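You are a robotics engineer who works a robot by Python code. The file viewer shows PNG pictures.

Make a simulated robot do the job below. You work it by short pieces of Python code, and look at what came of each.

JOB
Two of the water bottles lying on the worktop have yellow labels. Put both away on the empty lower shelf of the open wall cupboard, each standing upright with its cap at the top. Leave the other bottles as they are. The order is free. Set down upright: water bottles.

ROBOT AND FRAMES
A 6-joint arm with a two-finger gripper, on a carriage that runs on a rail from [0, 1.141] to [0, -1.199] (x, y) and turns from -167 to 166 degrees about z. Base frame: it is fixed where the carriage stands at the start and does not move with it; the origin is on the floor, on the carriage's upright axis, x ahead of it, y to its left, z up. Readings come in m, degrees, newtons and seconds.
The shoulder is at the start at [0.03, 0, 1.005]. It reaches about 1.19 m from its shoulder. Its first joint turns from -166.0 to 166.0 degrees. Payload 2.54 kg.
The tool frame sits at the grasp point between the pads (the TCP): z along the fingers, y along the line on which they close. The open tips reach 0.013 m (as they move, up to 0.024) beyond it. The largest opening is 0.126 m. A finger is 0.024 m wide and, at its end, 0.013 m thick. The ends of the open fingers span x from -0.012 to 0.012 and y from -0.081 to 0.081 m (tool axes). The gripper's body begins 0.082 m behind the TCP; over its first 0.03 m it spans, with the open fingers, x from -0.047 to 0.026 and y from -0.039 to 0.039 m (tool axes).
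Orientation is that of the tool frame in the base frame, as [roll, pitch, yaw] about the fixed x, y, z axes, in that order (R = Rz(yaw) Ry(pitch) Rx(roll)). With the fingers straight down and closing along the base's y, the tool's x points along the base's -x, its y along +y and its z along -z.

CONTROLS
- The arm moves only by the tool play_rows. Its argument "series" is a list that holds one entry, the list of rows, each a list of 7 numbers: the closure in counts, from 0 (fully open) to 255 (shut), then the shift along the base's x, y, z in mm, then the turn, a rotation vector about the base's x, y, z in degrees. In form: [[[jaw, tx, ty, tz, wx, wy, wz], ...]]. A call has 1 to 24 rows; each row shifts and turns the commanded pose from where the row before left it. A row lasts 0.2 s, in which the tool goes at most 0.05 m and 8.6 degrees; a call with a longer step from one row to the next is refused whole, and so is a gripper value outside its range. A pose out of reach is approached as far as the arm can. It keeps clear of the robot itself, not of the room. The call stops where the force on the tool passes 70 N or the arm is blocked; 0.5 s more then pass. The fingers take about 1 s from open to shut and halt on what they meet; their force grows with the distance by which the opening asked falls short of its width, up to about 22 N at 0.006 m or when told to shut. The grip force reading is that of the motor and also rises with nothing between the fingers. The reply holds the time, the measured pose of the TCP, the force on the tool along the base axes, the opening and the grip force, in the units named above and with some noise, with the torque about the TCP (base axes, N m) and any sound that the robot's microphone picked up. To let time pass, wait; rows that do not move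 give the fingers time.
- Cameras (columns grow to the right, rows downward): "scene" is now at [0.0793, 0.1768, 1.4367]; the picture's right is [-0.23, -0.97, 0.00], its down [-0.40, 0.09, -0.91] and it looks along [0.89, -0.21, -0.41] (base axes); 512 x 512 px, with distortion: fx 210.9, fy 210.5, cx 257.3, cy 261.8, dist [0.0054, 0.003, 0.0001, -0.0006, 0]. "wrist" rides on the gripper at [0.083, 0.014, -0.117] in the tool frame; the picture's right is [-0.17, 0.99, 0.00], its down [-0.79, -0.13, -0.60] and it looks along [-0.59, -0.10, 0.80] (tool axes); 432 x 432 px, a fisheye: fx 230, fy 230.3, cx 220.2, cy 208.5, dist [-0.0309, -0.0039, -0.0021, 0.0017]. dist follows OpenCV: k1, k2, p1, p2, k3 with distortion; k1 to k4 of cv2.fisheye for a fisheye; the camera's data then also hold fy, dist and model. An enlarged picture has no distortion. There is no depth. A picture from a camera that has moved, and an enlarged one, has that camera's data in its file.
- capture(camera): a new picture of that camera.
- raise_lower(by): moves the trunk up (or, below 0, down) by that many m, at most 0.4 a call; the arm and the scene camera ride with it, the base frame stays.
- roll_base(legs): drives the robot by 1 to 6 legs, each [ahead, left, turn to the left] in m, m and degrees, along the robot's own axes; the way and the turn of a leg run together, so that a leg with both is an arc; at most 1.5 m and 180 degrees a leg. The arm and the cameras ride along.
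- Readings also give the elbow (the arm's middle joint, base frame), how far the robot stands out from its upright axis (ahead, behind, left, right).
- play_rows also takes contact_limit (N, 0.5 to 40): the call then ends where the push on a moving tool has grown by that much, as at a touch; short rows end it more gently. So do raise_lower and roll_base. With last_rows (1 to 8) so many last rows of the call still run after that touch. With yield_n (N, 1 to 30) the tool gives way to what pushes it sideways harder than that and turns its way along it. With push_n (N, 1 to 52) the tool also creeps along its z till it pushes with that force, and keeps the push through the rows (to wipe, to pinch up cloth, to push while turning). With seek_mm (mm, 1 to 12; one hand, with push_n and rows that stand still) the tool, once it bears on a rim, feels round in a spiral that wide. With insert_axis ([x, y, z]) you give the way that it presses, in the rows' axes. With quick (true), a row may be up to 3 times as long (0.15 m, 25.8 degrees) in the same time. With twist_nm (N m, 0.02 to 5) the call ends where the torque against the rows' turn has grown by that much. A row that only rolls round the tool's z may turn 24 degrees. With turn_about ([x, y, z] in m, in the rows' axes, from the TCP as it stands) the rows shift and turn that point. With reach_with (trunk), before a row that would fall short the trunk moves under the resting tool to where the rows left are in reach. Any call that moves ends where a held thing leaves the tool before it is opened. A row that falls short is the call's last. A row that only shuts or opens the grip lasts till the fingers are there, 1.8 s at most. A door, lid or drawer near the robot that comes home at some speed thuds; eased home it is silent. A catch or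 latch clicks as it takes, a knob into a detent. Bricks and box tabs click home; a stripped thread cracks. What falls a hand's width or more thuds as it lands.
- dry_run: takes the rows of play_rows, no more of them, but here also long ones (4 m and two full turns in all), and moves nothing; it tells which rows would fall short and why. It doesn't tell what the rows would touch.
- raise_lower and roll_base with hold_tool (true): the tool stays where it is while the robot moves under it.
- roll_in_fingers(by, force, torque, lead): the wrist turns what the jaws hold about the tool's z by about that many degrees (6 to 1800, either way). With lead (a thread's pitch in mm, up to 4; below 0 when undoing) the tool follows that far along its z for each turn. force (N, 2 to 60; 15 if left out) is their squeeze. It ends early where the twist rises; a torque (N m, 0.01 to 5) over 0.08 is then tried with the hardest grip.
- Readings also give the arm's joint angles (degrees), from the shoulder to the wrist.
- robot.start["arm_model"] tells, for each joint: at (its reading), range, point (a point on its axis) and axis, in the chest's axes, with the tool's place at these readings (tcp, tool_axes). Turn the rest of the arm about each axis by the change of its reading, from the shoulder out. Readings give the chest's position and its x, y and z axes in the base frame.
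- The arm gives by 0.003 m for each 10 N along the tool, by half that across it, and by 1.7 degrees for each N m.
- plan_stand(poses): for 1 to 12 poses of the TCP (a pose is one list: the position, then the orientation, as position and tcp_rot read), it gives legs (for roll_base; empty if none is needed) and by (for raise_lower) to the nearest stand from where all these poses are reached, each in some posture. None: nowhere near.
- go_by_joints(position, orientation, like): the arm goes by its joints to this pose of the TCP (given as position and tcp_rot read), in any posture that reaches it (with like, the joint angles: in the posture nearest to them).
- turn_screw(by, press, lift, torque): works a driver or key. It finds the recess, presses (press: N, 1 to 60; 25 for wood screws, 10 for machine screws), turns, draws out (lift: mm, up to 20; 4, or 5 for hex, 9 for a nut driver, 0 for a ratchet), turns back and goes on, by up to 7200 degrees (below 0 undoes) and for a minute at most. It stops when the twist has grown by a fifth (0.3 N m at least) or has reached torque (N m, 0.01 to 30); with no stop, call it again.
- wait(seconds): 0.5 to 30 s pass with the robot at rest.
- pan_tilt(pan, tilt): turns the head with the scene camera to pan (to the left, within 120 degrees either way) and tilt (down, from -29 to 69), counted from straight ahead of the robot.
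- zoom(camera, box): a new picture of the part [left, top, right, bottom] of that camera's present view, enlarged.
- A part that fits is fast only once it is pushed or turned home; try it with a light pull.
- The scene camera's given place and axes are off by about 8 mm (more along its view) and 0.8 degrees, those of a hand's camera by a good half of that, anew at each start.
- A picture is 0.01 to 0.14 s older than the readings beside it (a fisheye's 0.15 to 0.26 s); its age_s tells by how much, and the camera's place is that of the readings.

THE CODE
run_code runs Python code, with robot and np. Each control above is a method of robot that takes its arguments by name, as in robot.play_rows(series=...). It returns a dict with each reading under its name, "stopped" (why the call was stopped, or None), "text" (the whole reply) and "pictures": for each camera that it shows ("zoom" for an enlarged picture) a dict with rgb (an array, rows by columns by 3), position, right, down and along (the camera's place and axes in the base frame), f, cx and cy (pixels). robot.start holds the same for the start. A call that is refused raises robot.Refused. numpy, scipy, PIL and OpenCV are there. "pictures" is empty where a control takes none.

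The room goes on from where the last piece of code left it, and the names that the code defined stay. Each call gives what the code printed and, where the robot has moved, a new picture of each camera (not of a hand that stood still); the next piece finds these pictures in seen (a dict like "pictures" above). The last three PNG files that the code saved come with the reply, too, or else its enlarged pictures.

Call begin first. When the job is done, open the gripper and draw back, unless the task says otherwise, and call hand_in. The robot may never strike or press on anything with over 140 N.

Request:
begin()

```text
The code runs in /workdir/runs/start0.
clock: 0.0
position: [0.3271, -0.3362, 0.9994]
tcp_rot: [-180.0, 0.0, 179.9]
force: [-0.6, -0.7, 0.0]
wrist_torque: [-0.01, -0.02, 0.01]
grip_width: 0.1251
grasp_force: 0.0
joint angles: [48.6, -0.4, 0.0, 121.6, 0.0, 90.0, -48.6]
elbow: [0.0262, 0.0027, 1.4554]
trunk travel left (down, up): [-0.225, 0.265]
robot x, y, heading: [-0.0023, 0.0008, 0.1]
stands out: [0.38, 0.238, 1.371, 1.429]
chest position: [-0.0005, -0.0006, 1.004]
chest axes: [[1.0, 0.0, 0.0], [0.0, 1.0, 0.0], [0.0, 0.0, 1.0]]
head pan, tilt: [-13.1, 24.0]
at 0 s; pictures: scene, wrist
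```

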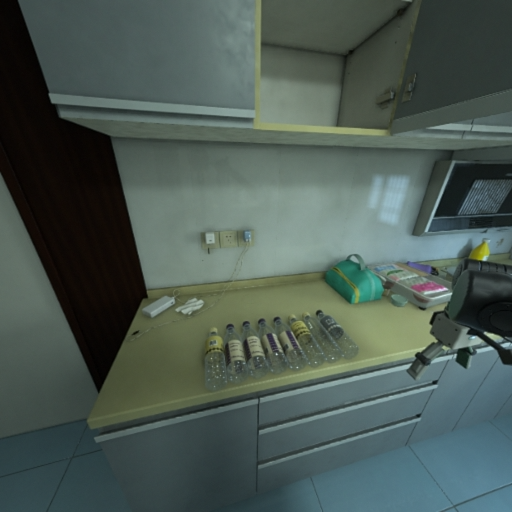

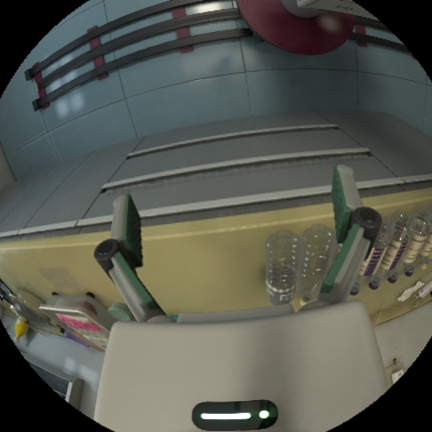

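```python
import json
from PIL import Image
print({k:(v if k!='pictures' else None) for k,v in robot.start.items()})
for c,p in robot.start['pictures'].items():
    print(c,{k:v for k,v in p.items() if k!='rgb'})
z=robot.zoom(camera='scene',box=[190,260,370,440])
print({k:v for k,v in z['pictures']['zoom'].items() if k!='rgb'}, z['pictures']['zoom']['rgb'].shape)
z2=robot.zoom(camera='scene',box=[230,0,450,220])
```

```text
{'stopped': None, 'text': 'clock: 0.0\nposition: [0.3271, -0.3362, 0.9994]\ntcp_rot: [-180.0, 0.0, 179.9]\nforce: [-0.6, -0.7, 0.0]\nwrist_torque: [-0.01, -0.02, 0.01]\ngrip_width: 0.1251\ngrasp_force: 0.0\njoint angles: [48.6, -0.4, 0.0, 121.6, 0.0, 90.0, -48.6]\nelbow: [0.0262, 0.0027, 1.4554]\ntrunk travel left (down, up): [-0.225, 0.265]\nrobot x, y, heading: [-0.0023, 0.0008, 0.1]\nstands out: [0.38, 0.238, 1.371, 1.429]\nchest position: [-0.0005, -0.0006, 1.004]\nchest axes: [[1.0, 0.0, 0.0], [0.0, 1.0, 0.0], [0.0, 0.0, 1.0]]\nhead pan, tilt: [-13.1, 24.0]', 'clock': 0.0, 'position': [0.3271, -0.3362, 0.9994], 'tcp_rot': [-180.0, 0.0, 179.9], 'force': [-0.6, -0.7, 0.0], 'wrist_torque': [-0.01, -0.02, 0.01], 'grip_width': 0.1251, 'grasp_force': 0.0, 'joint angles': [48.6, -0.4, 0.0, 121.6, 0.0, 90.0, -48.6], 'elbow': [0.0262, 0.0027, 1.4554], 'trunk travel left (down, up)': [-0.225, 0.265], 'robot x, y, heading': [-0.0023, 0.0008, 0.1], 'stands out': [0.38, 0.238, 1.371, 1.429], 'chest position': [-0.0005, -0.0006, 1.004], 'chest axes': [[1.0, 0.0, 0.0], [0.0, 1.0, 0.0], [0.0, 0.0, 1.0]], 'head pan, tilt': [-13.1, 24.0], 'pictures': None, 'arm_model': {'at': [48.63, -0.44, 0.0, 121.57, 0.0, 90.0, -48.63], 'range': [[-164.0, 164.0], [-52.0, 84.0], [0.0, 0.0], [28.0, 167.0], [-164.0, 164.0], [-115.0, 115.0], [-172.0, 172.0]], 'point': [[0.03, 0.0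, -0.178], [0.03, 0.0, 0.0], [0.0293, 0.0008, 0.1342], [0.0277, 0.0026, 0.4472], [0.2602, -0.2614, 0.231], [0.3263, -0.3364, 0.231], [0.3263, -0.3364, 0.166]], 'axis': [[0.0, 0.0, -1.0], [0.0, 0.0, 0.0], [0.0, 0.0, 0.0], [0.0, 0.0, 0.0], [0.6609, -0.7505, 0.0], [0.7505, 0.6609, -0.0001], [0.0, -0.0001, -1.0]], 'slides': [False, False, False, False, False, False, False], 'tcp': [0.3263, -0.3365, -0.0047], 'tool_axes': [[-1.0, 0.0, 0.0], [0.0, 1.0, -0.0001], [0.0, -0.0001, -1.0]]}}
scene {'position': array([0.0793, 0.1768, 1.4367]), 'right': array([-0.2272, -0.9738,  0.    ]), 'down': array([-0.3958,  0.0924, -0.9137]), 'along': array([ 0.8898, -0.2076, -0.4064]), 'f': 210.9, 'cx': 257.3, 'cy': 261.8, 'fy': 210.5, 'dist': array([ 0.0054,  0.003 ,  0.0001, -0.0006,  0.    ]), 'model': 'radial', 'age_s': 0.078}
wrist {'position': array([ 0.2434, -0.3217,  1.117 ]), 'right': array([1.661e-01, 9.861e-01, 2.000e-04]), 'down': array([ 0.7904, -0.1333,  0.5979]), 'along': array([ 0.5896, -0.0991, -0.8016]), 'f': 230.0, 'cx': 220.2, 'cy': 208.5, 'fy': 230.3, 'dist': array([-0.0309, -0.0039, -0.0021,  0.0017]), 'model': 'fisheye', 'age_s': 0.221}
{'position': array([0.0793, 0.1768, 1.4367]), 'right': array([-0.2272, -0.9738,  0.    ]), 'down': array([-0.3958,  0.0924, -0.9137]), 'along': array([ 0.8898, -0.2076, -0.4064]), 'f': 600.6, 'cx': 191.4, 'cy': 5.7, 'age_s': 0.078} (512, 512, 3)
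at 0 s; pictures: 002_zoom.png, 003_zoom.png
```

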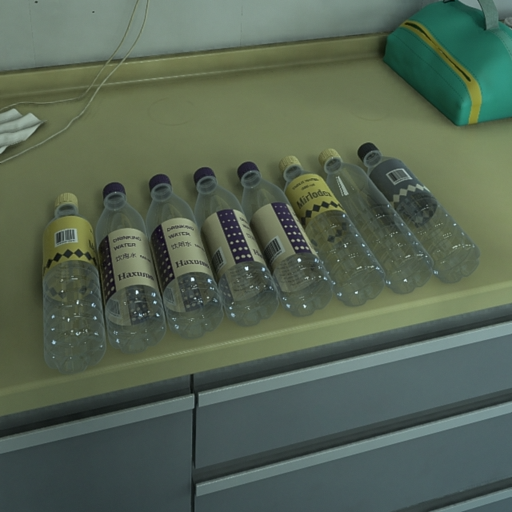

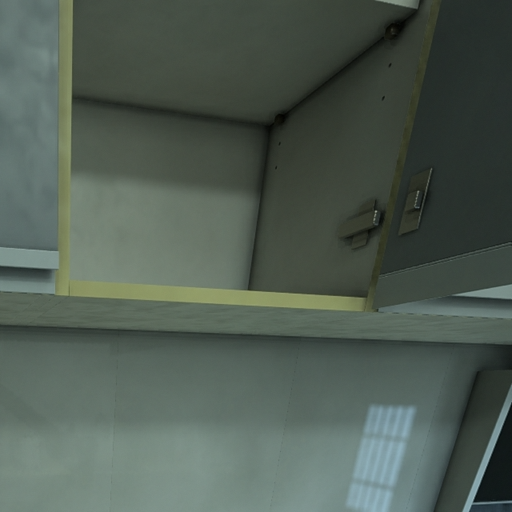

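```python
import cv2
from scipy.spatial.transform import Rotation as Rot
def ray(p,u,v):
    K=np.array([[p['f'],0,p['cx']],[0,p.get('fy',p['f']),p['cy']],[0,0,1.]])
    pt=np.array([[[u,v]]],float)
    if p.get('model')=='fisheye':
        xy=cv2.fisheye.undistortPoints(pt,K,np.array(p['dist'],float))[0,0]
    elif p.get('model')=='radial':
        xy=cv2.undistortPoints(pt,K,np.array(p['dist'],float))[0,0]
    else:
        xy=np.array([(u-p['cx'])/p['f'],(v-p['cy'])/p['f']])
    d=xy[0]*np.array(p['right'])+xy[1]*np.array(p['down'])+np.array(p['along'])
    return np.array(p['position']),d/np.linalg.norm(d)
def proj(p,X):
    X=np.atleast_2d(np.array(X,float))
    R=np.array([p['right'],p['down'],p['along']])
    c=(X-np.array(p['position']))@R.T
    K=np.array([[p['f'],0,p['cx']],[0,p.get('fy',p['f']),p['cy']],[0,0,1.]])
    if p.get('model')=='fisheye':
        r=np.hypot(c[:,0],c[:,1]);th=np.arctan2(r,c[:,2]);k=p['dist']
        td=th*(1+k[0]*th**2+k[1]*th**4+k[2]*th**6+k[3]*th**8)
        return np.c_[K[0,0]*td*c[:,0]/r+K[0,2],K[1,1]*td*c[:,1]/r+K[1,2]]
    d=np.array(p['dist'],float) if p.get('model')=='radial' else np.zeros(5)
    return cv2.projectPoints(c,np.zeros(3),np.zeros(3),K,d)[0][:,0]
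def tri(obs):
    A=np.zeros((3,3));b=np.zeros(3);rs=[]
    for p,u,v in obs:
        o,d=ray(p,u,v);M=np.eye(3)-np.outer(d,d);A+=M;b+=M@o;rs.append((o,M))
    X=np.linalg.solve(A,b)
    return X,[round(float(np.linalg.norm(M@(X-o))),4) for o,M in rs]
def onplane(p,u,v,ax,val):
    o,d=ray(p,u,v);return o+d*(val-o[ax])/d[ax]
def save(p,name,s=1):
    im=Image.fromarray(p['rgb'] if isinstance(p,dict) else p)
    if s!=1: im=im.resize((int(im.width*s),int(im.height*s)),Image.LANCZOS)
    im.save(name)
P={}
P['s0']=robot.start['pictures']['scene'];P['w0']=robot.start['pictures']['wrist']
P['zb0']=z['pictures']['zoom'];P['zc0']=z2['pictures']['zoom']
r=robot.pan_tilt(pan=-20,tilt=-15)
print(r['text'])
P['s1']=robot.capture(camera='scene')['pictures']['scene']
save(P['s1'],'s1.png',2)
```

```text
clock: 1.4
position: [0.3271, -0.3362, 0.9994]
tcp_rot: [-180.0, 0.0, 179.9]
force: [0.4, 0.6, 0.1]
wrist_torque: [0.0, 0.02, -0.01]
grip_width: 0.1251
grasp_force: 0.1
joint angles: [48.6, -0.4, 0.0, 121.6, 0.0, 90.0, -48.6]
elbow: [0.0262, 0.0027, 1.4554]
trunk travel left (down, up): [-0.225, 0.265]
robot x, y, heading: [-0.0023, 0.0008, 0.1]
stands out: [0.38, 0.238, 1.371, 1.429]
chest position: [-0.0005, -0.0006, 1.004]
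chest axes: [[1.0, 0.0, 0.0], [0.0, 1.0, 0.0], [0.0, 0.0, 1.0]]
head pan, tilt: [-20.0, -15.0]
at 1 s; pictures: scene, wrist, s1.png
```

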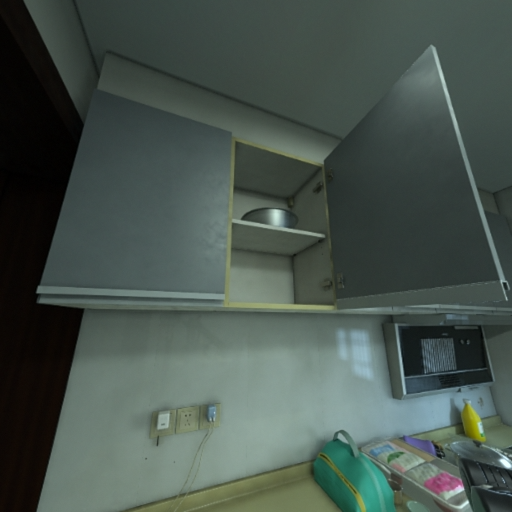

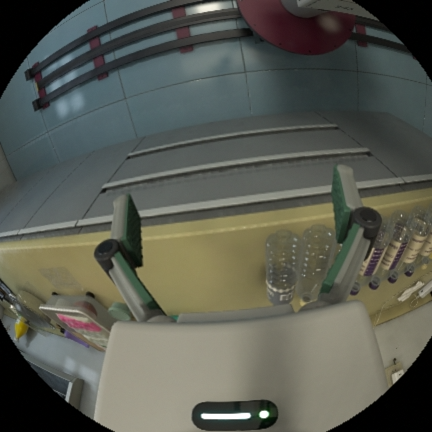

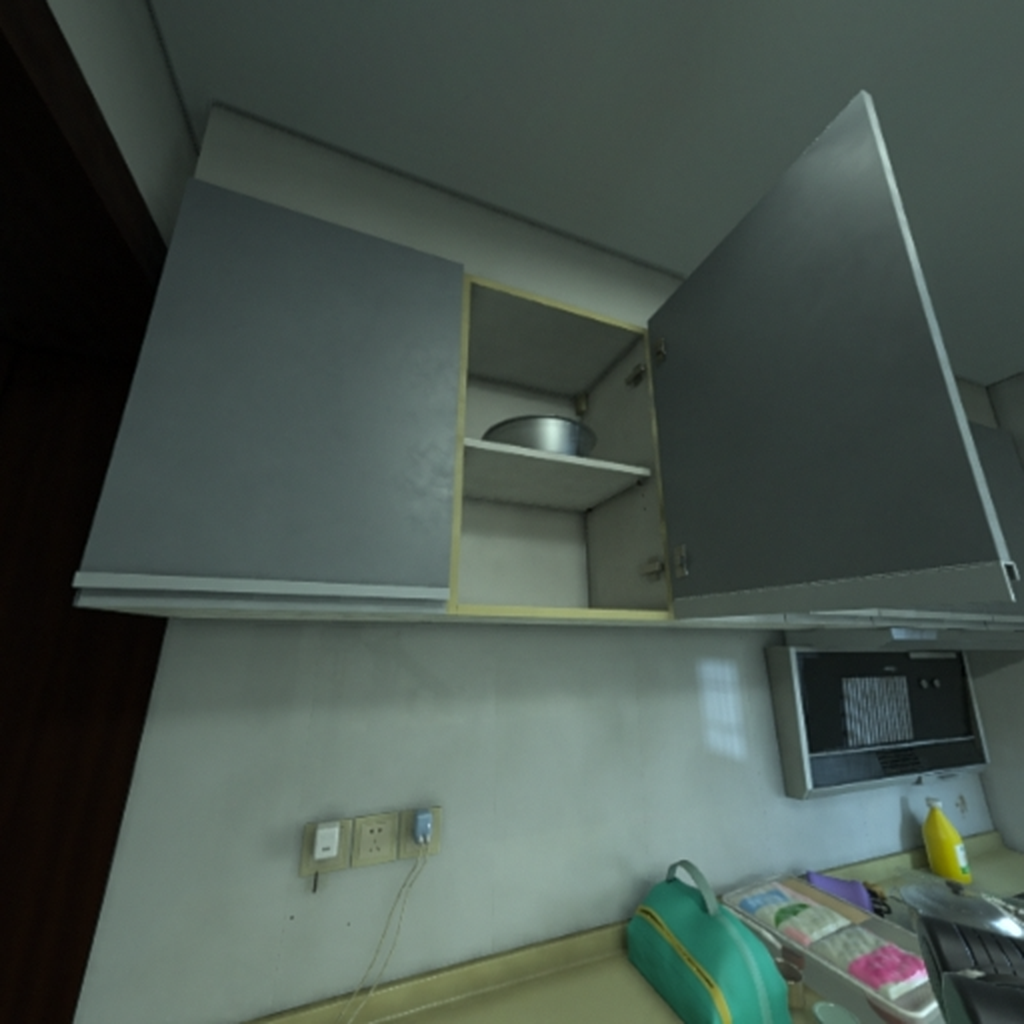

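```python
P['zc1']=robot.zoom(camera='scene',box=[200,170,370,340])['pictures']['zoom']
r=robot.roll_base(legs=[[0,0.25,0]])
print(r['text'])
P['s2']=robot.capture(camera='scene')['pictures']['scene']
save(P['s2'],'s2.png',2)
save(P['zc1'],'zc1.png',2)
```

```text
clock: 3.1
position: [0.326, -0.0854, 1.0009]
tcp_rot: [-179.8, -0.1, 180.0]
force: [-0.1, -0.3, -0.1]
wrist_torque: [-0.03, -0.01, -0.01]
grip_width: 0.1251
grasp_force: 0.0
joint angles: [48.6, -0.5, 0.0, 121.6, -0.1, 89.9, -48.6]
elbow: [0.0268, 0.2539, 1.4524]
trunk travel left (down, up): [-0.225, 0.265]
robot x, y, heading: [-0.0022, 0.2476, -0.2]
stands out: [0.38, 0.238, 1.12, 1.68]
chest position: [-0.0001, 0.2523, 1.0048]
chest axes: [[1.0, 0.0016, 0.0], [-0.0016, 1.0, -0.0006], [0.0, 0.0006, 1.0]]
head pan, tilt: [-20.0, -15.1]
at 3 s; pictures: scene, wrist, s2.png, zc1.png
```

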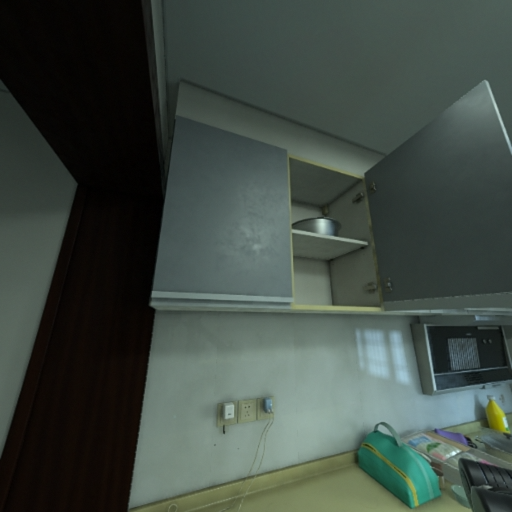

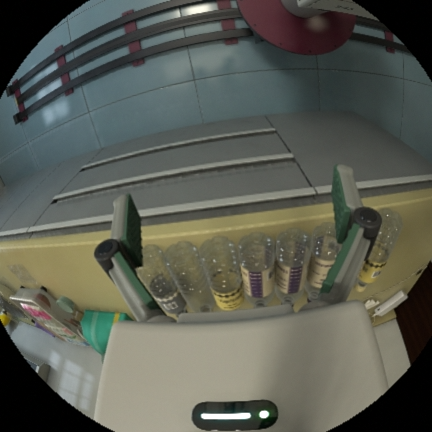

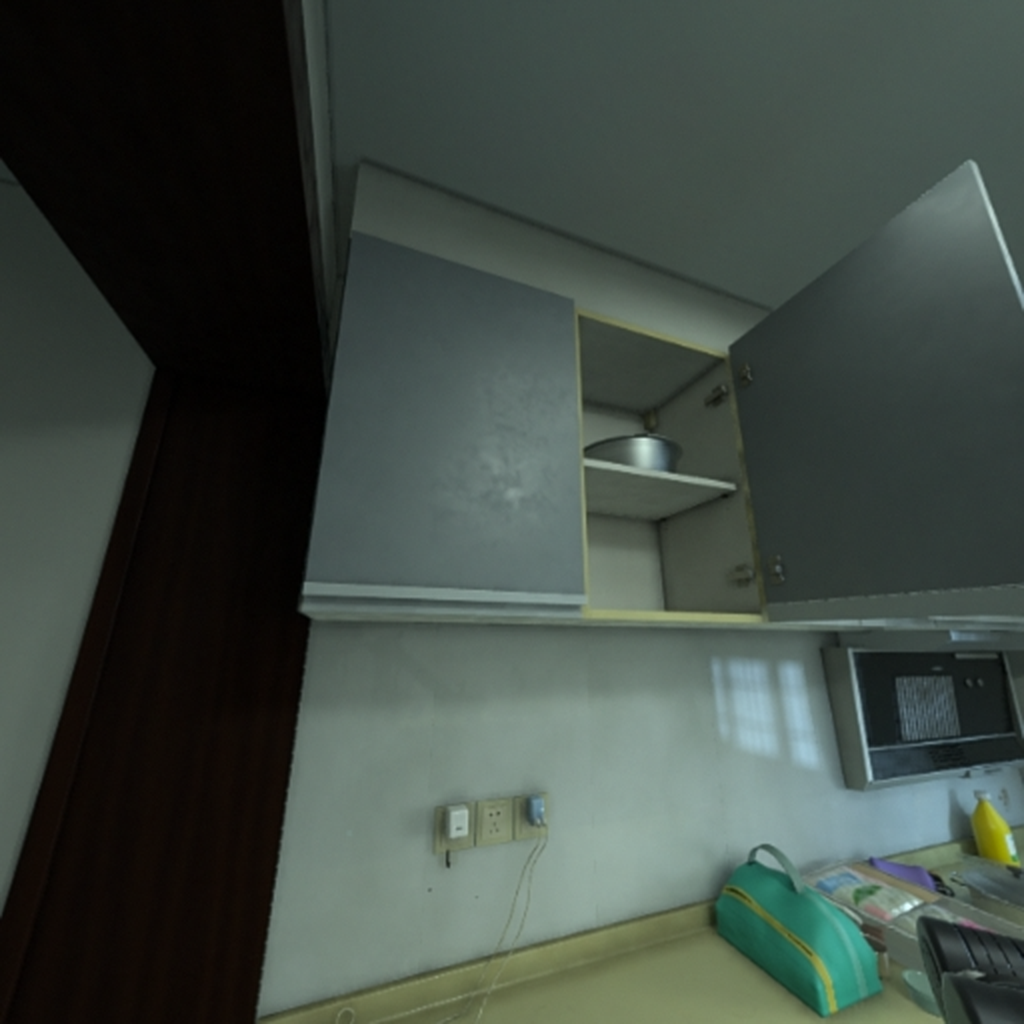

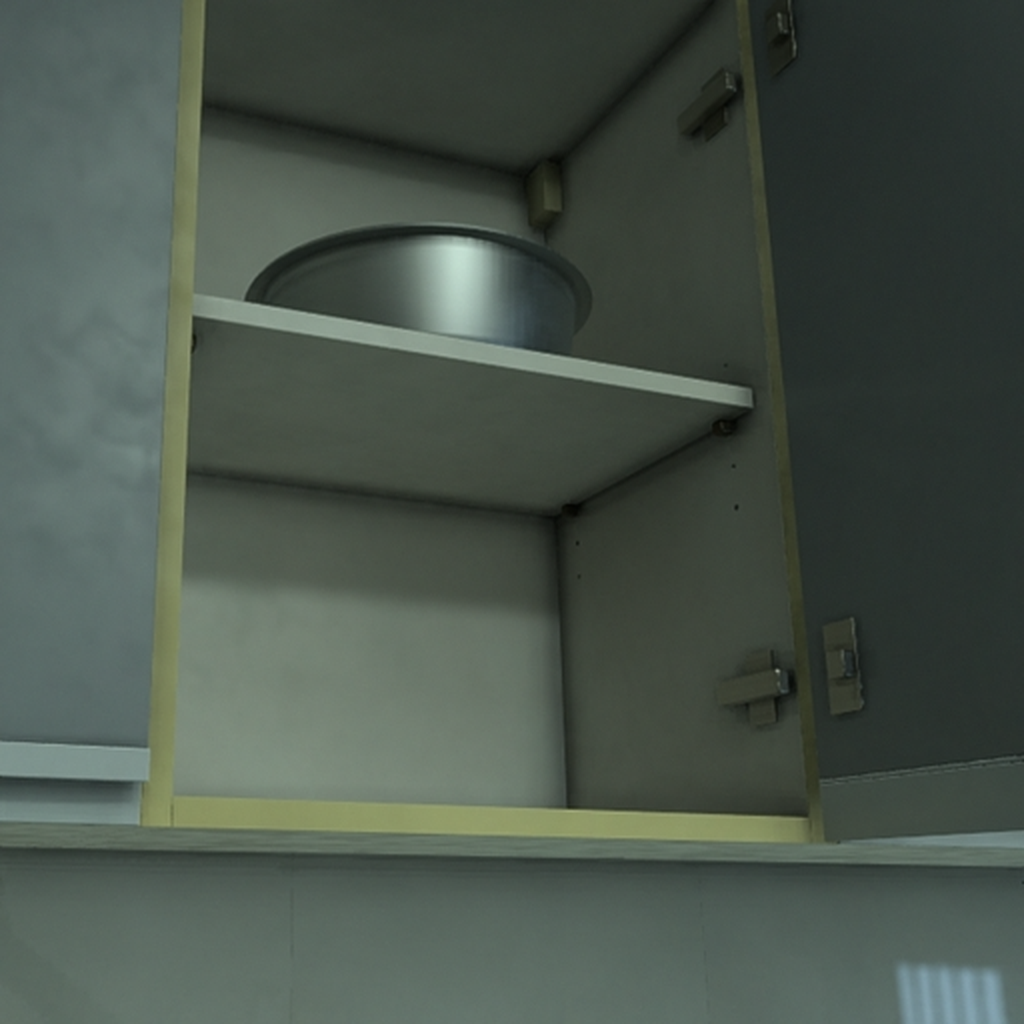

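```python
P['w2']=seen['wrist']
P['zc2']=robot.zoom(camera='scene',box=[260,180,410,330])['pictures']['zoom']
r=robot.pan_tilt(pan=-25,tilt=40)
P['s3']=robot.capture(camera='scene')['pictures']['scene']
save(P['zc2'],'zc2.png',2)
save(P['s3'],'s3.png',2)
d=lambda a,b,c,e:tri([(P['s1'],a/2,b/2),(P['s2'],c/2,e/2)])
print('door top out',d(865,92,972,161))
print('cab top left',d(467,276,577,310))
print('cab top right',d(648,332,727,356))
print('cab bottom left',d(449,613,583,617))
print('cab bottom right',d(672,619,765,623))
print('shelf right front',d(650,472,736,487))
print('shelf right back',d(587,511,659,521))
print('left door bottom left',d(75,605,300,612))
```

```text
door top out (array([ 0.29131211, -0.42655139,  2.23195095]), [0.0014, 0.0014])
cab top left (array([0.75838009, 0.01980908, 2.21576898]), [0.0017, 0.0017])
cab top right (array([ 0.7838365 , -0.44310564,  2.23155678]), [0.0017, 0.0017])
cab bottom left (array([0.77913564, 0.02537646, 1.54211456]), [0.0012, 0.0012])
cab bottom right (array([ 0.78374653, -0.43459181,  1.53781919]), [0.0021, 0.0021])
shelf right front (array([ 0.79573222, -0.42184053,  1.86236134]), [0.0019, 0.0019])
shelf right back (array([ 1.09681613, -0.43059846,  1.85555466]), [0.0028, 0.0028])
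left door bottom left (array([0.76289045, 0.50017107, 1.54251119]), [0.0023, 0.0023])
at 5 s; pictures: scene, wrist, zc2.png, s3.png
```

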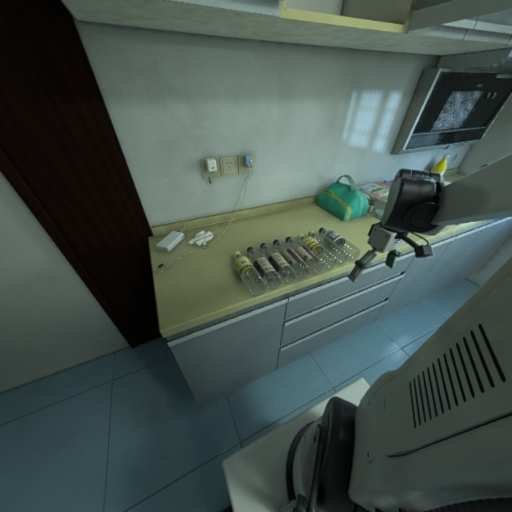

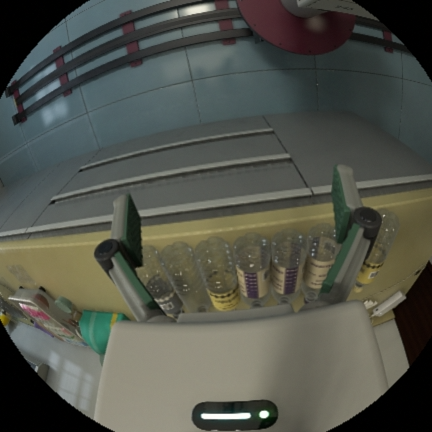

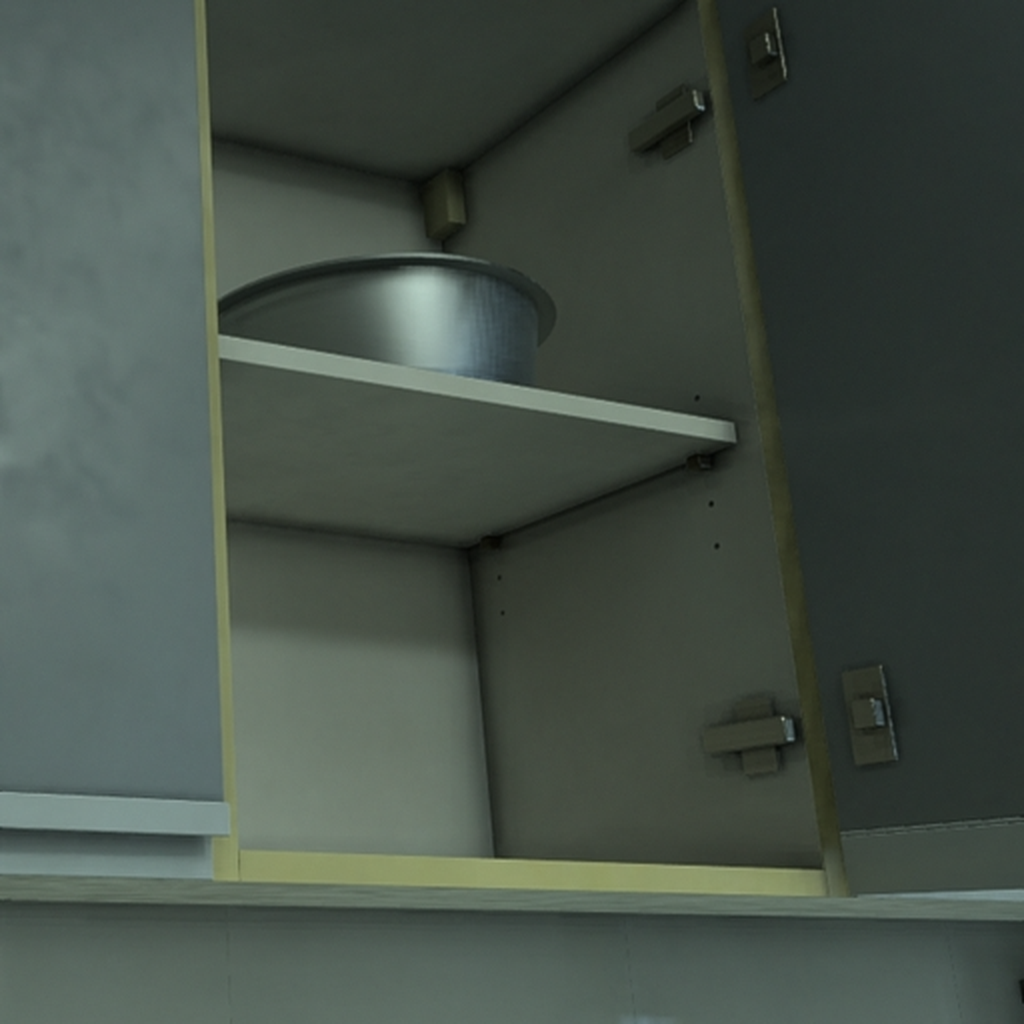

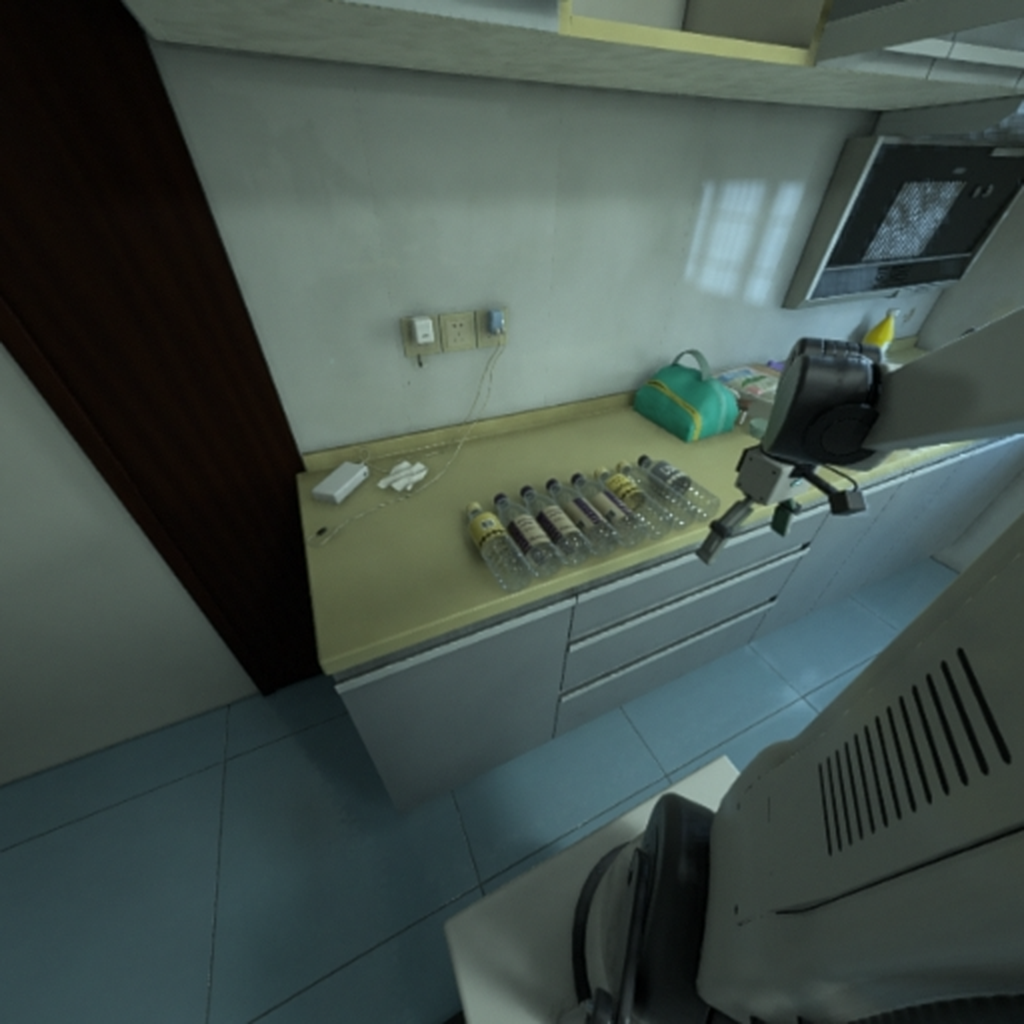

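```python
P['w3']=seen['wrist']
P['zb3']=robot.zoom(camera='scene',box=[220,190,370,340])['pictures']['zoom']
save(P['zb3'],'zb3.png',2)
save(P['zb0'],'zb0.png',2)
d=lambda a,b,c,e:tri([(P['zc1'],a/2,b/2),(P['zc2'],c/2,e/2)])
print('floor top left',d(173,797,239,850))
print('floor bot left',d(172,826,239,880))
print('floor top right',d(809,818,824,870))
print('floor bot right',d(811,842,827,895))
print('shelf bot right',d(753,408,736,443))
print('shelf top right',d(751,388,734,423))
print('shelf back right',d(557,516,468,548))
print('hinge',d(783,682,789,728))
```

```text
floor top left (array([0.77622834, 0.01234742, 1.55644393]), [0.0008, 0.0008])
floor bot left (array([0.77862218, 0.01181816, 1.54052859]), [0.001, 0.001])
floor top right (array([ 0.78522049, -0.42945756,  1.55385801]), [0.0009, 0.0009])
floor bot right (array([ 0.7865444 , -0.43038023,  1.53792965]), [0.001, 0.001])
shelf bot right (array([ 0.80345033, -0.42757723,  1.85780978]), [0.0015, 0.0015])
shelf top right (array([ 0.79943078, -0.42399062,  1.87163827]), [0.0017, 0.0017])
shelf back right (array([ 1.10563654, -0.42908301,  1.85780519]), [0.0016, 0.0016])
hinge (array([ 0.78837228, -0.42058648,  1.64739471]), [0.0006, 0.0006])
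at 5 s; pictures: zb3.png, zb0.png
```

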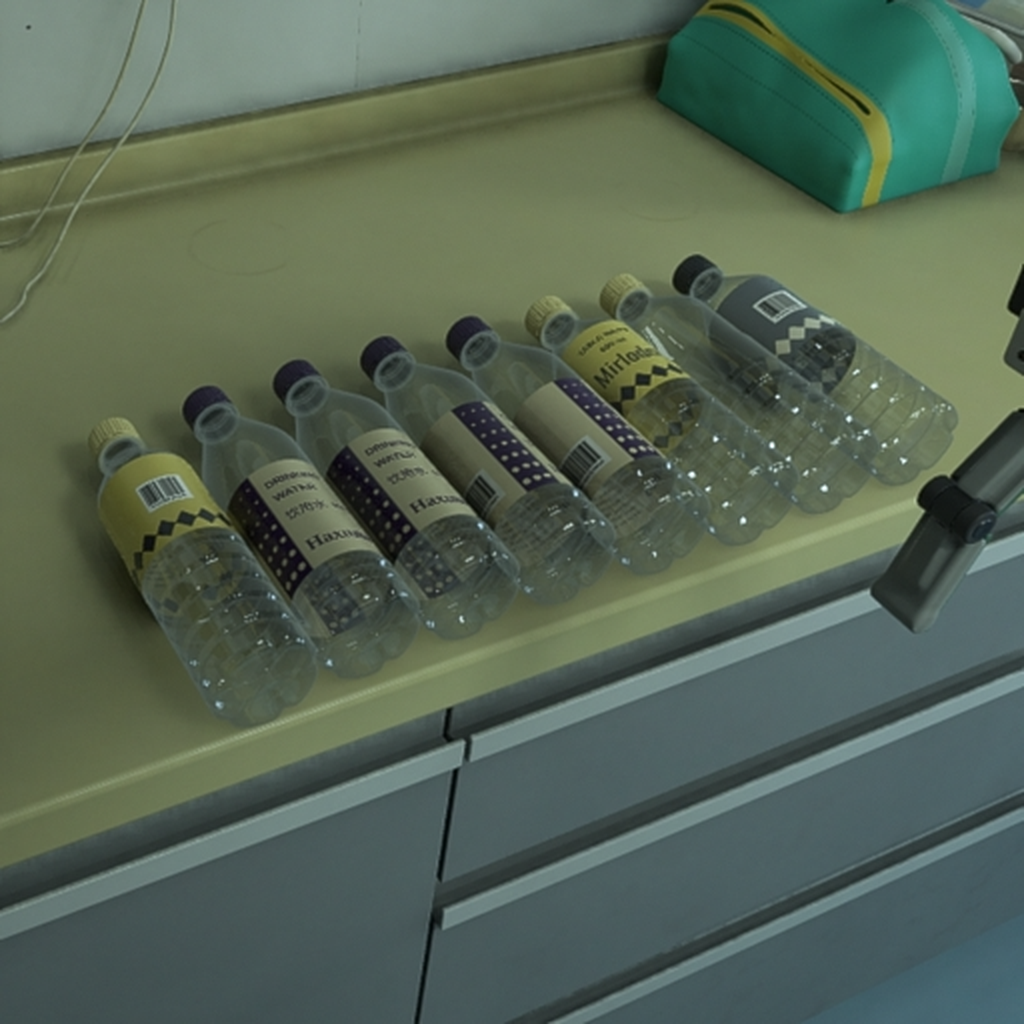

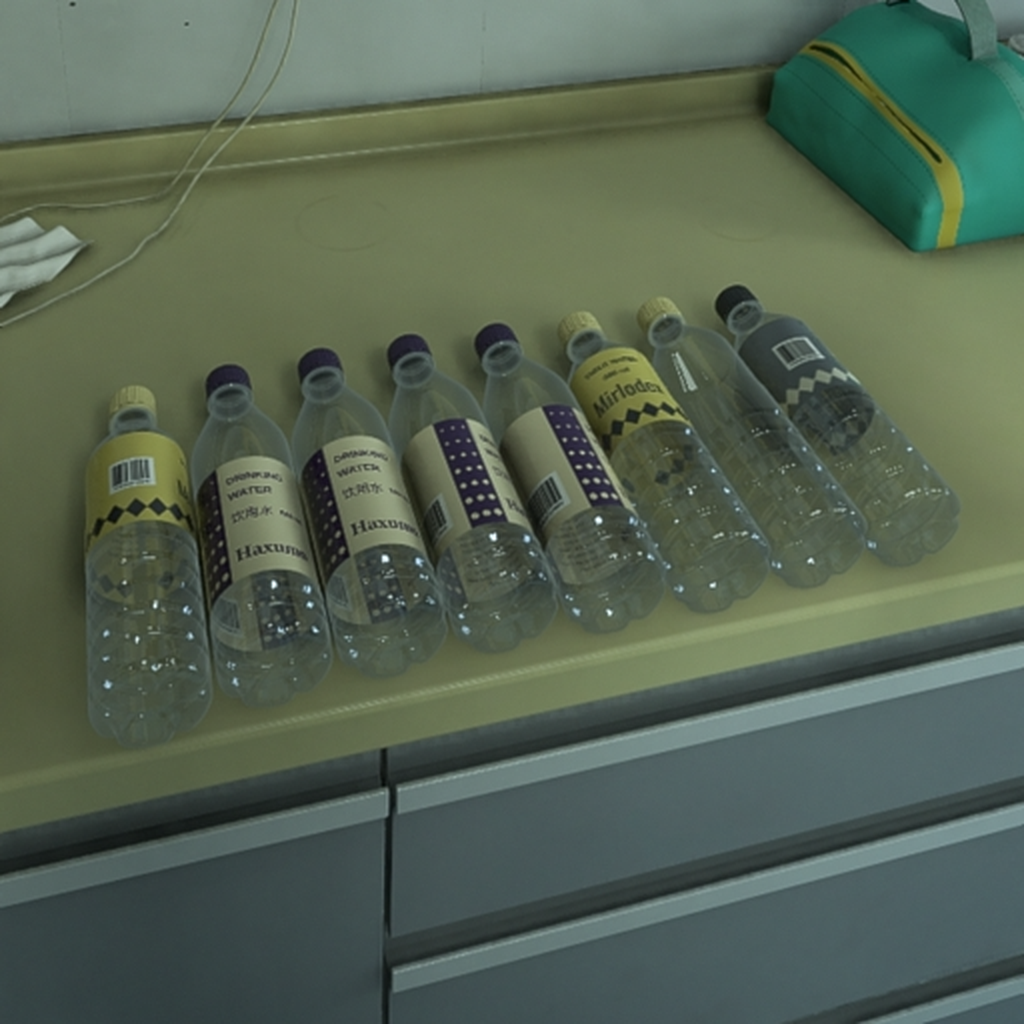

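```python
d=lambda a,b,c,e:tri([(P['zb0'],a/2,b/2),(P['zb3'],c/2,e/2)])
caps0=[(133,404),(228,383),(319,366),(409,352),(496,341),(580,330),(659,316),(736,303)]
caps3=[(114,438),(207,406),(298,381),(384,357),(469,337),(549,317),(623,295),(696,275)]
for a,b in zip(caps0,caps3): print(d(*a,*b))
print('barcode1',d(131,473,163,491))
print('barcode8',d(797,351,779,306))
print('ring',d(343,223,243,247))
print('bag corner',d(918,250,842,211))
print('drawer corner',d(395,787,468,740))
print('base1',d(150,690,260,668))
print('base6',d(718,560,750,495))
```

```text
(array([0.73355381, 0.19712513, 0.86541499]), [0.0001, 0.0001])
(array([0.73911828, 0.1324526 , 0.86584107]), [0.0001, 0.0001])
(array([0.74021079, 0.06830112, 0.86615331]), [0.001, 0.001])
(array([0.74520509, 0.00192608, 0.86215834]), [0.0007, 0.0007])
(array([ 0.74412005, -0.06330451,  0.86050441]), [0.0009, 0.0009])
(array([ 0.7449144 , -0.12892856,  0.85799085]), [0.0008, 0.0008])
(array([ 0.74772948, -0.19360508,  0.85711121]), [0.0008, 0.0008])
(array([ 0.7471334 , -0.25704219,  0.85802924]), [0.0012, 0.0012])
barcode1 (array([0.64374961, 0.19982507, 0.89219693]), [0.0, 0.0])
barcode8 (array([ 0.6641187 , -0.25620137,  0.87980717]), [0.0009, 0.0009])
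ring (array([0.95913085, 0.0075895 , 0.8329599 ]), [0.0005, 0.0005])
bag corner (array([ 0.82528068, -0.47826672,  0.81841991]), [0.0004, 0.0004])
drawer corner (array([0.50802952, 0.06972522, 0.76074064]), [0.0, 0.0])
base1 (array([0.51915826, 0.19754646, 0.86714281]), [0.0011, 0.0011])
base6 (array([ 0.5349265 , -0.1318427 ,  0.85505529]), [0.0002, 0.0002])
at 5 s; pictures: none, as the robot has not moved
```

```python
S={'r':r,'jaw':0}
def RR(e): return Rot.from_euler('xyz',e,degrees=True)
def show(r):
    print('t',r['clock'],'pos',r['position'],'rot',r['tcp_rot'],'F',r['force'],'T',r['wrist_torque'],'w',r['grip_width'],'gf',r['grasp_force'],'J',r['joint angles'],'elb',r['elbow'],'stop',r['stopped'])
    for l in r['text'].split('\n'):
        if not any(l.startswith(k) for k in ['clock','position','tcp_rot','force:','wrist_torque','grip_width','grasp_force','joint angles','elbow','trunk travel','robot x','stands out','chest','head pan']): print('   ',l)
def mkrows(pos=None,R=None,jaw=None,step=0.03,astep=6,n=None,ease=True):
    r=S['r'];p0=np.array(r['position']);R0=RR(r['tcp_rot'])
    dp=np.zeros(3) if pos is None else np.array(pos)-p0
    dw=np.zeros(3) if R is None else (R*R0.inv()).as_rotvec(degrees=True)
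    if jaw is None: jaw=S['jaw']
    if n is None: n=max(1,int(np.ceil(np.linalg.norm(dp)/step)),int(np.ceil(np.linalg.norm(dw)/astep)))
    w=[1.]*n
    if ease and n>=3: w=[.33,.67]+[1.]*(n-2)+[.67,.33]
    w=np.array(w)/sum(w)
    return [[jaw]+list(map(float,dp*1000*k))+list(map(float,dw*k)) for k in w]
def play(rows,**kw):
    for i in range(0,len(rows),24):
        r=robot.play_rows(series=[rows[i:i+24]],**kw);S['r']=r;S['jaw']=rows[i:i+24][-1][0]
        if r['stopped']: break
    show(r);return r
def move(pos=None,R=None,jaw=None,step=0.03,astep=6,n=None,ease=True,**kw):
    return play(mkrows(pos,R,jaw,step,astep,n,ease),**kw)
def do(f,**kw):
    r=f(**kw);S['r']=r;show(r);return r
DOWN=RR([180,0,180])
do(robot.roll_base,legs=[[0,-0.05,0]])
move([0.66,0.197,1.06],DOWN)
do(robot.wait,seconds=0.6)
P['w4']=robot.capture(camera='wrist')['pictures']['wrist']
save(P['w4'],'w4.png',2.3)
```

```text
t 6.0 pos [0.3273, -0.1353, 1.0005] rot [180.0, 0.0, -179.9] F [-0.4, -1.0, 0.8] T [0.0, -0.02, 0.02] w 0.1251 gf 0.0 J [48.6, -0.4, 0.0, 121.6, 0.0, 90.0, -48.6] elb [0.0278, 0.2031, 1.4515] stop None
t 10.1 pos [0.6589, 0.1968, 1.0591] rot [180.0, 0.0, -179.9] F [1.0, -0.2, 0.7] T [0.0, 0.01, -0.02] w 0.1251 gf 0.1 J [0.3, 18.2, 0.0, 109.0, 0.0, 90.0, -0.3] elb [0.1681, 0.1993, 1.4301] stop None
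    joints allow a turn about the tool's z of: [170.0, -170.0]
t 10.7 pos [0.6589, 0.1965, 1.059] rot [180.0, 0.0, -179.9] F [-0.1, 0.1, -1.1] T [0.0, -0.01, -0.01] w 0.1251 gf 0.1 J [0.4, 18.2, 0.0, 109.1, 0.0, 90.0, -0.4] elb [0.1681, 0.1993, 1.4301] stop None
    mean force: [-0.57, 0.21, -0.07]
at 11 s; pictures: scene, wrist, w4.png
```

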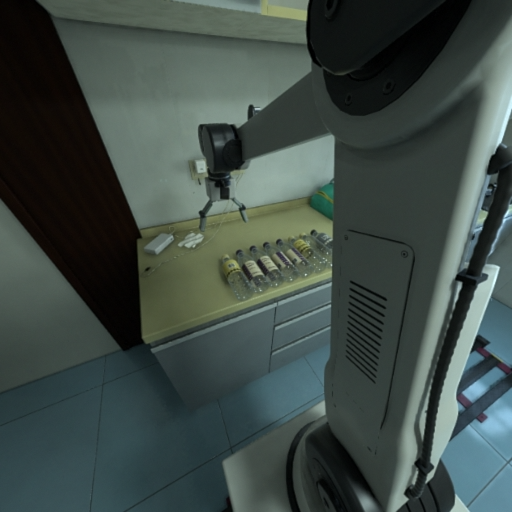

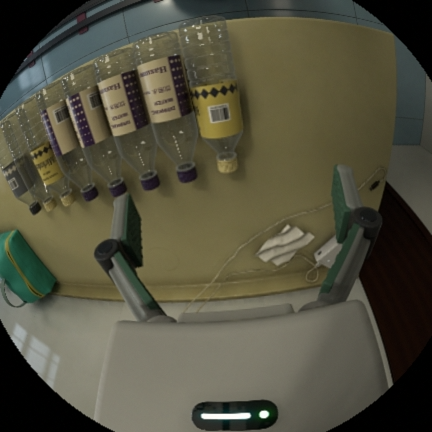

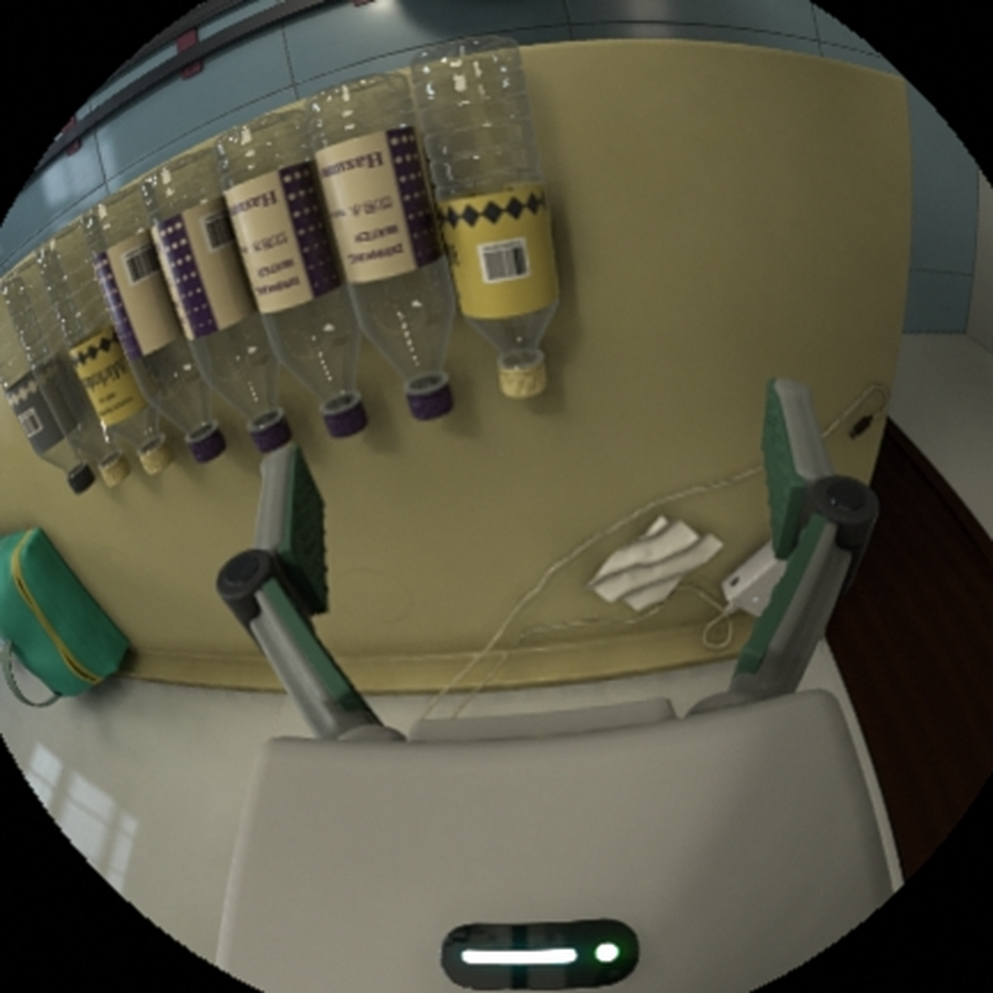

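```python
def wz(name,X,half=60,s=2):
    p=robot.capture(camera='wrist')['pictures']['wrist'];P[name]=p
    u,v=proj(p,X)[0]
    u=min(max(u,half),432-half);v=min(max(v,half),432-half)
    zz=robot.zoom(camera='wrist',box=[int(u-half),int(v-half),int(u+half),int(v+half)])['pictures']['zoom'];P[name+'z']=zz
    save(zz,name+'z.png',s);return zz
zz=wz('w4',[0.70,0.197,0.86],70);print(zz['rgb'].shape,{k:v for k,v in zz.items() if k!='rgb'})
move([0.70,0.06,0.98],DOWN);do(robot.wait,seconds=0.6)
wz('w5',[0.72,0.16,0.86],70)
move([0.735,0.197,0.96],DOWN);do(robot.wait,seconds=0.6)
zz=wz('w6',[0.71,0.197,0.86],70)
```

```text
(432, 432, 3) {'position': array([0.5772, 0.2116, 1.1762]), 'right': array([0.1651, 0.9862, 0.0017]), 'down': array([ 0.7904, -0.1334,  0.5978]), 'along': array([ 0.5898, -0.0974, -0.8017]), 'f': 594.9, 'cx': 206.5, 'cy': 410.7, 'age_s': 0.206}
t 12.8 pos [0.7013, 0.0615, 0.9812] rot [179.9, 0.0, -179.9] F [-0.4, 0.1, 0.5] T [0.03, 0.01, -0.01] w 0.1251 gf 0.1 J [11.8, 28.6, 0.0, 116.0, 0.1, 90.0, -11.8] elb [0.2413, 0.1556, 1.3961] stop None
    joints allow a turn about the tool's z of: [180.0, -160.0]
t 13.4 pos [0.7013, 0.0613, 0.9813] rot [180.0, 0.0, -179.9] F [0.6, -0.1, -0.3] T [-0.03, 0.01, 0.03] w 0.1251 gf 0.0 J [11.8, 28.6, 0.0, 116.0, 0.0, 90.0, -11.8] elb [0.2355, 0.1601, 1.3971] stop None
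    mean force: [0.16, -0.15, 0.01]
t 15.3 pos [0.7345, 0.1968, 0.9592] rot [-179.9, -0.1, 179.5] F [-0.3, 0.3, 0.2] T [-0.04, 0.03, 0.0] w 0.1251 gf 0.1 J [0.3, 32.1, 0.0, 117.2, -0.2, 90.1, 0.2] elb [0.2673, 0.1965, 1.382] stop None
    joints allow a turn about the tool's z of: [170.0, -170.0]
t 15.9 pos [0.7345, 0.1968, 0.9592] rot [-179.9, -0.1, 179.5] F [-0.6, -0.4, -0.6] T [-0.01, 0.01, 0.0] w 0.1251 gf 0.0 J [0.3, 32.1, 0.0, 117.2, -0.2, 90.1, 0.2] elb [0.2673, 0.1965, 1.382] stop None
    mean force: [-0.13, 0.2, -0.05]
at 16 s; pictures: scene, wrist, w4z.png, w5z.png, w6z.png
```

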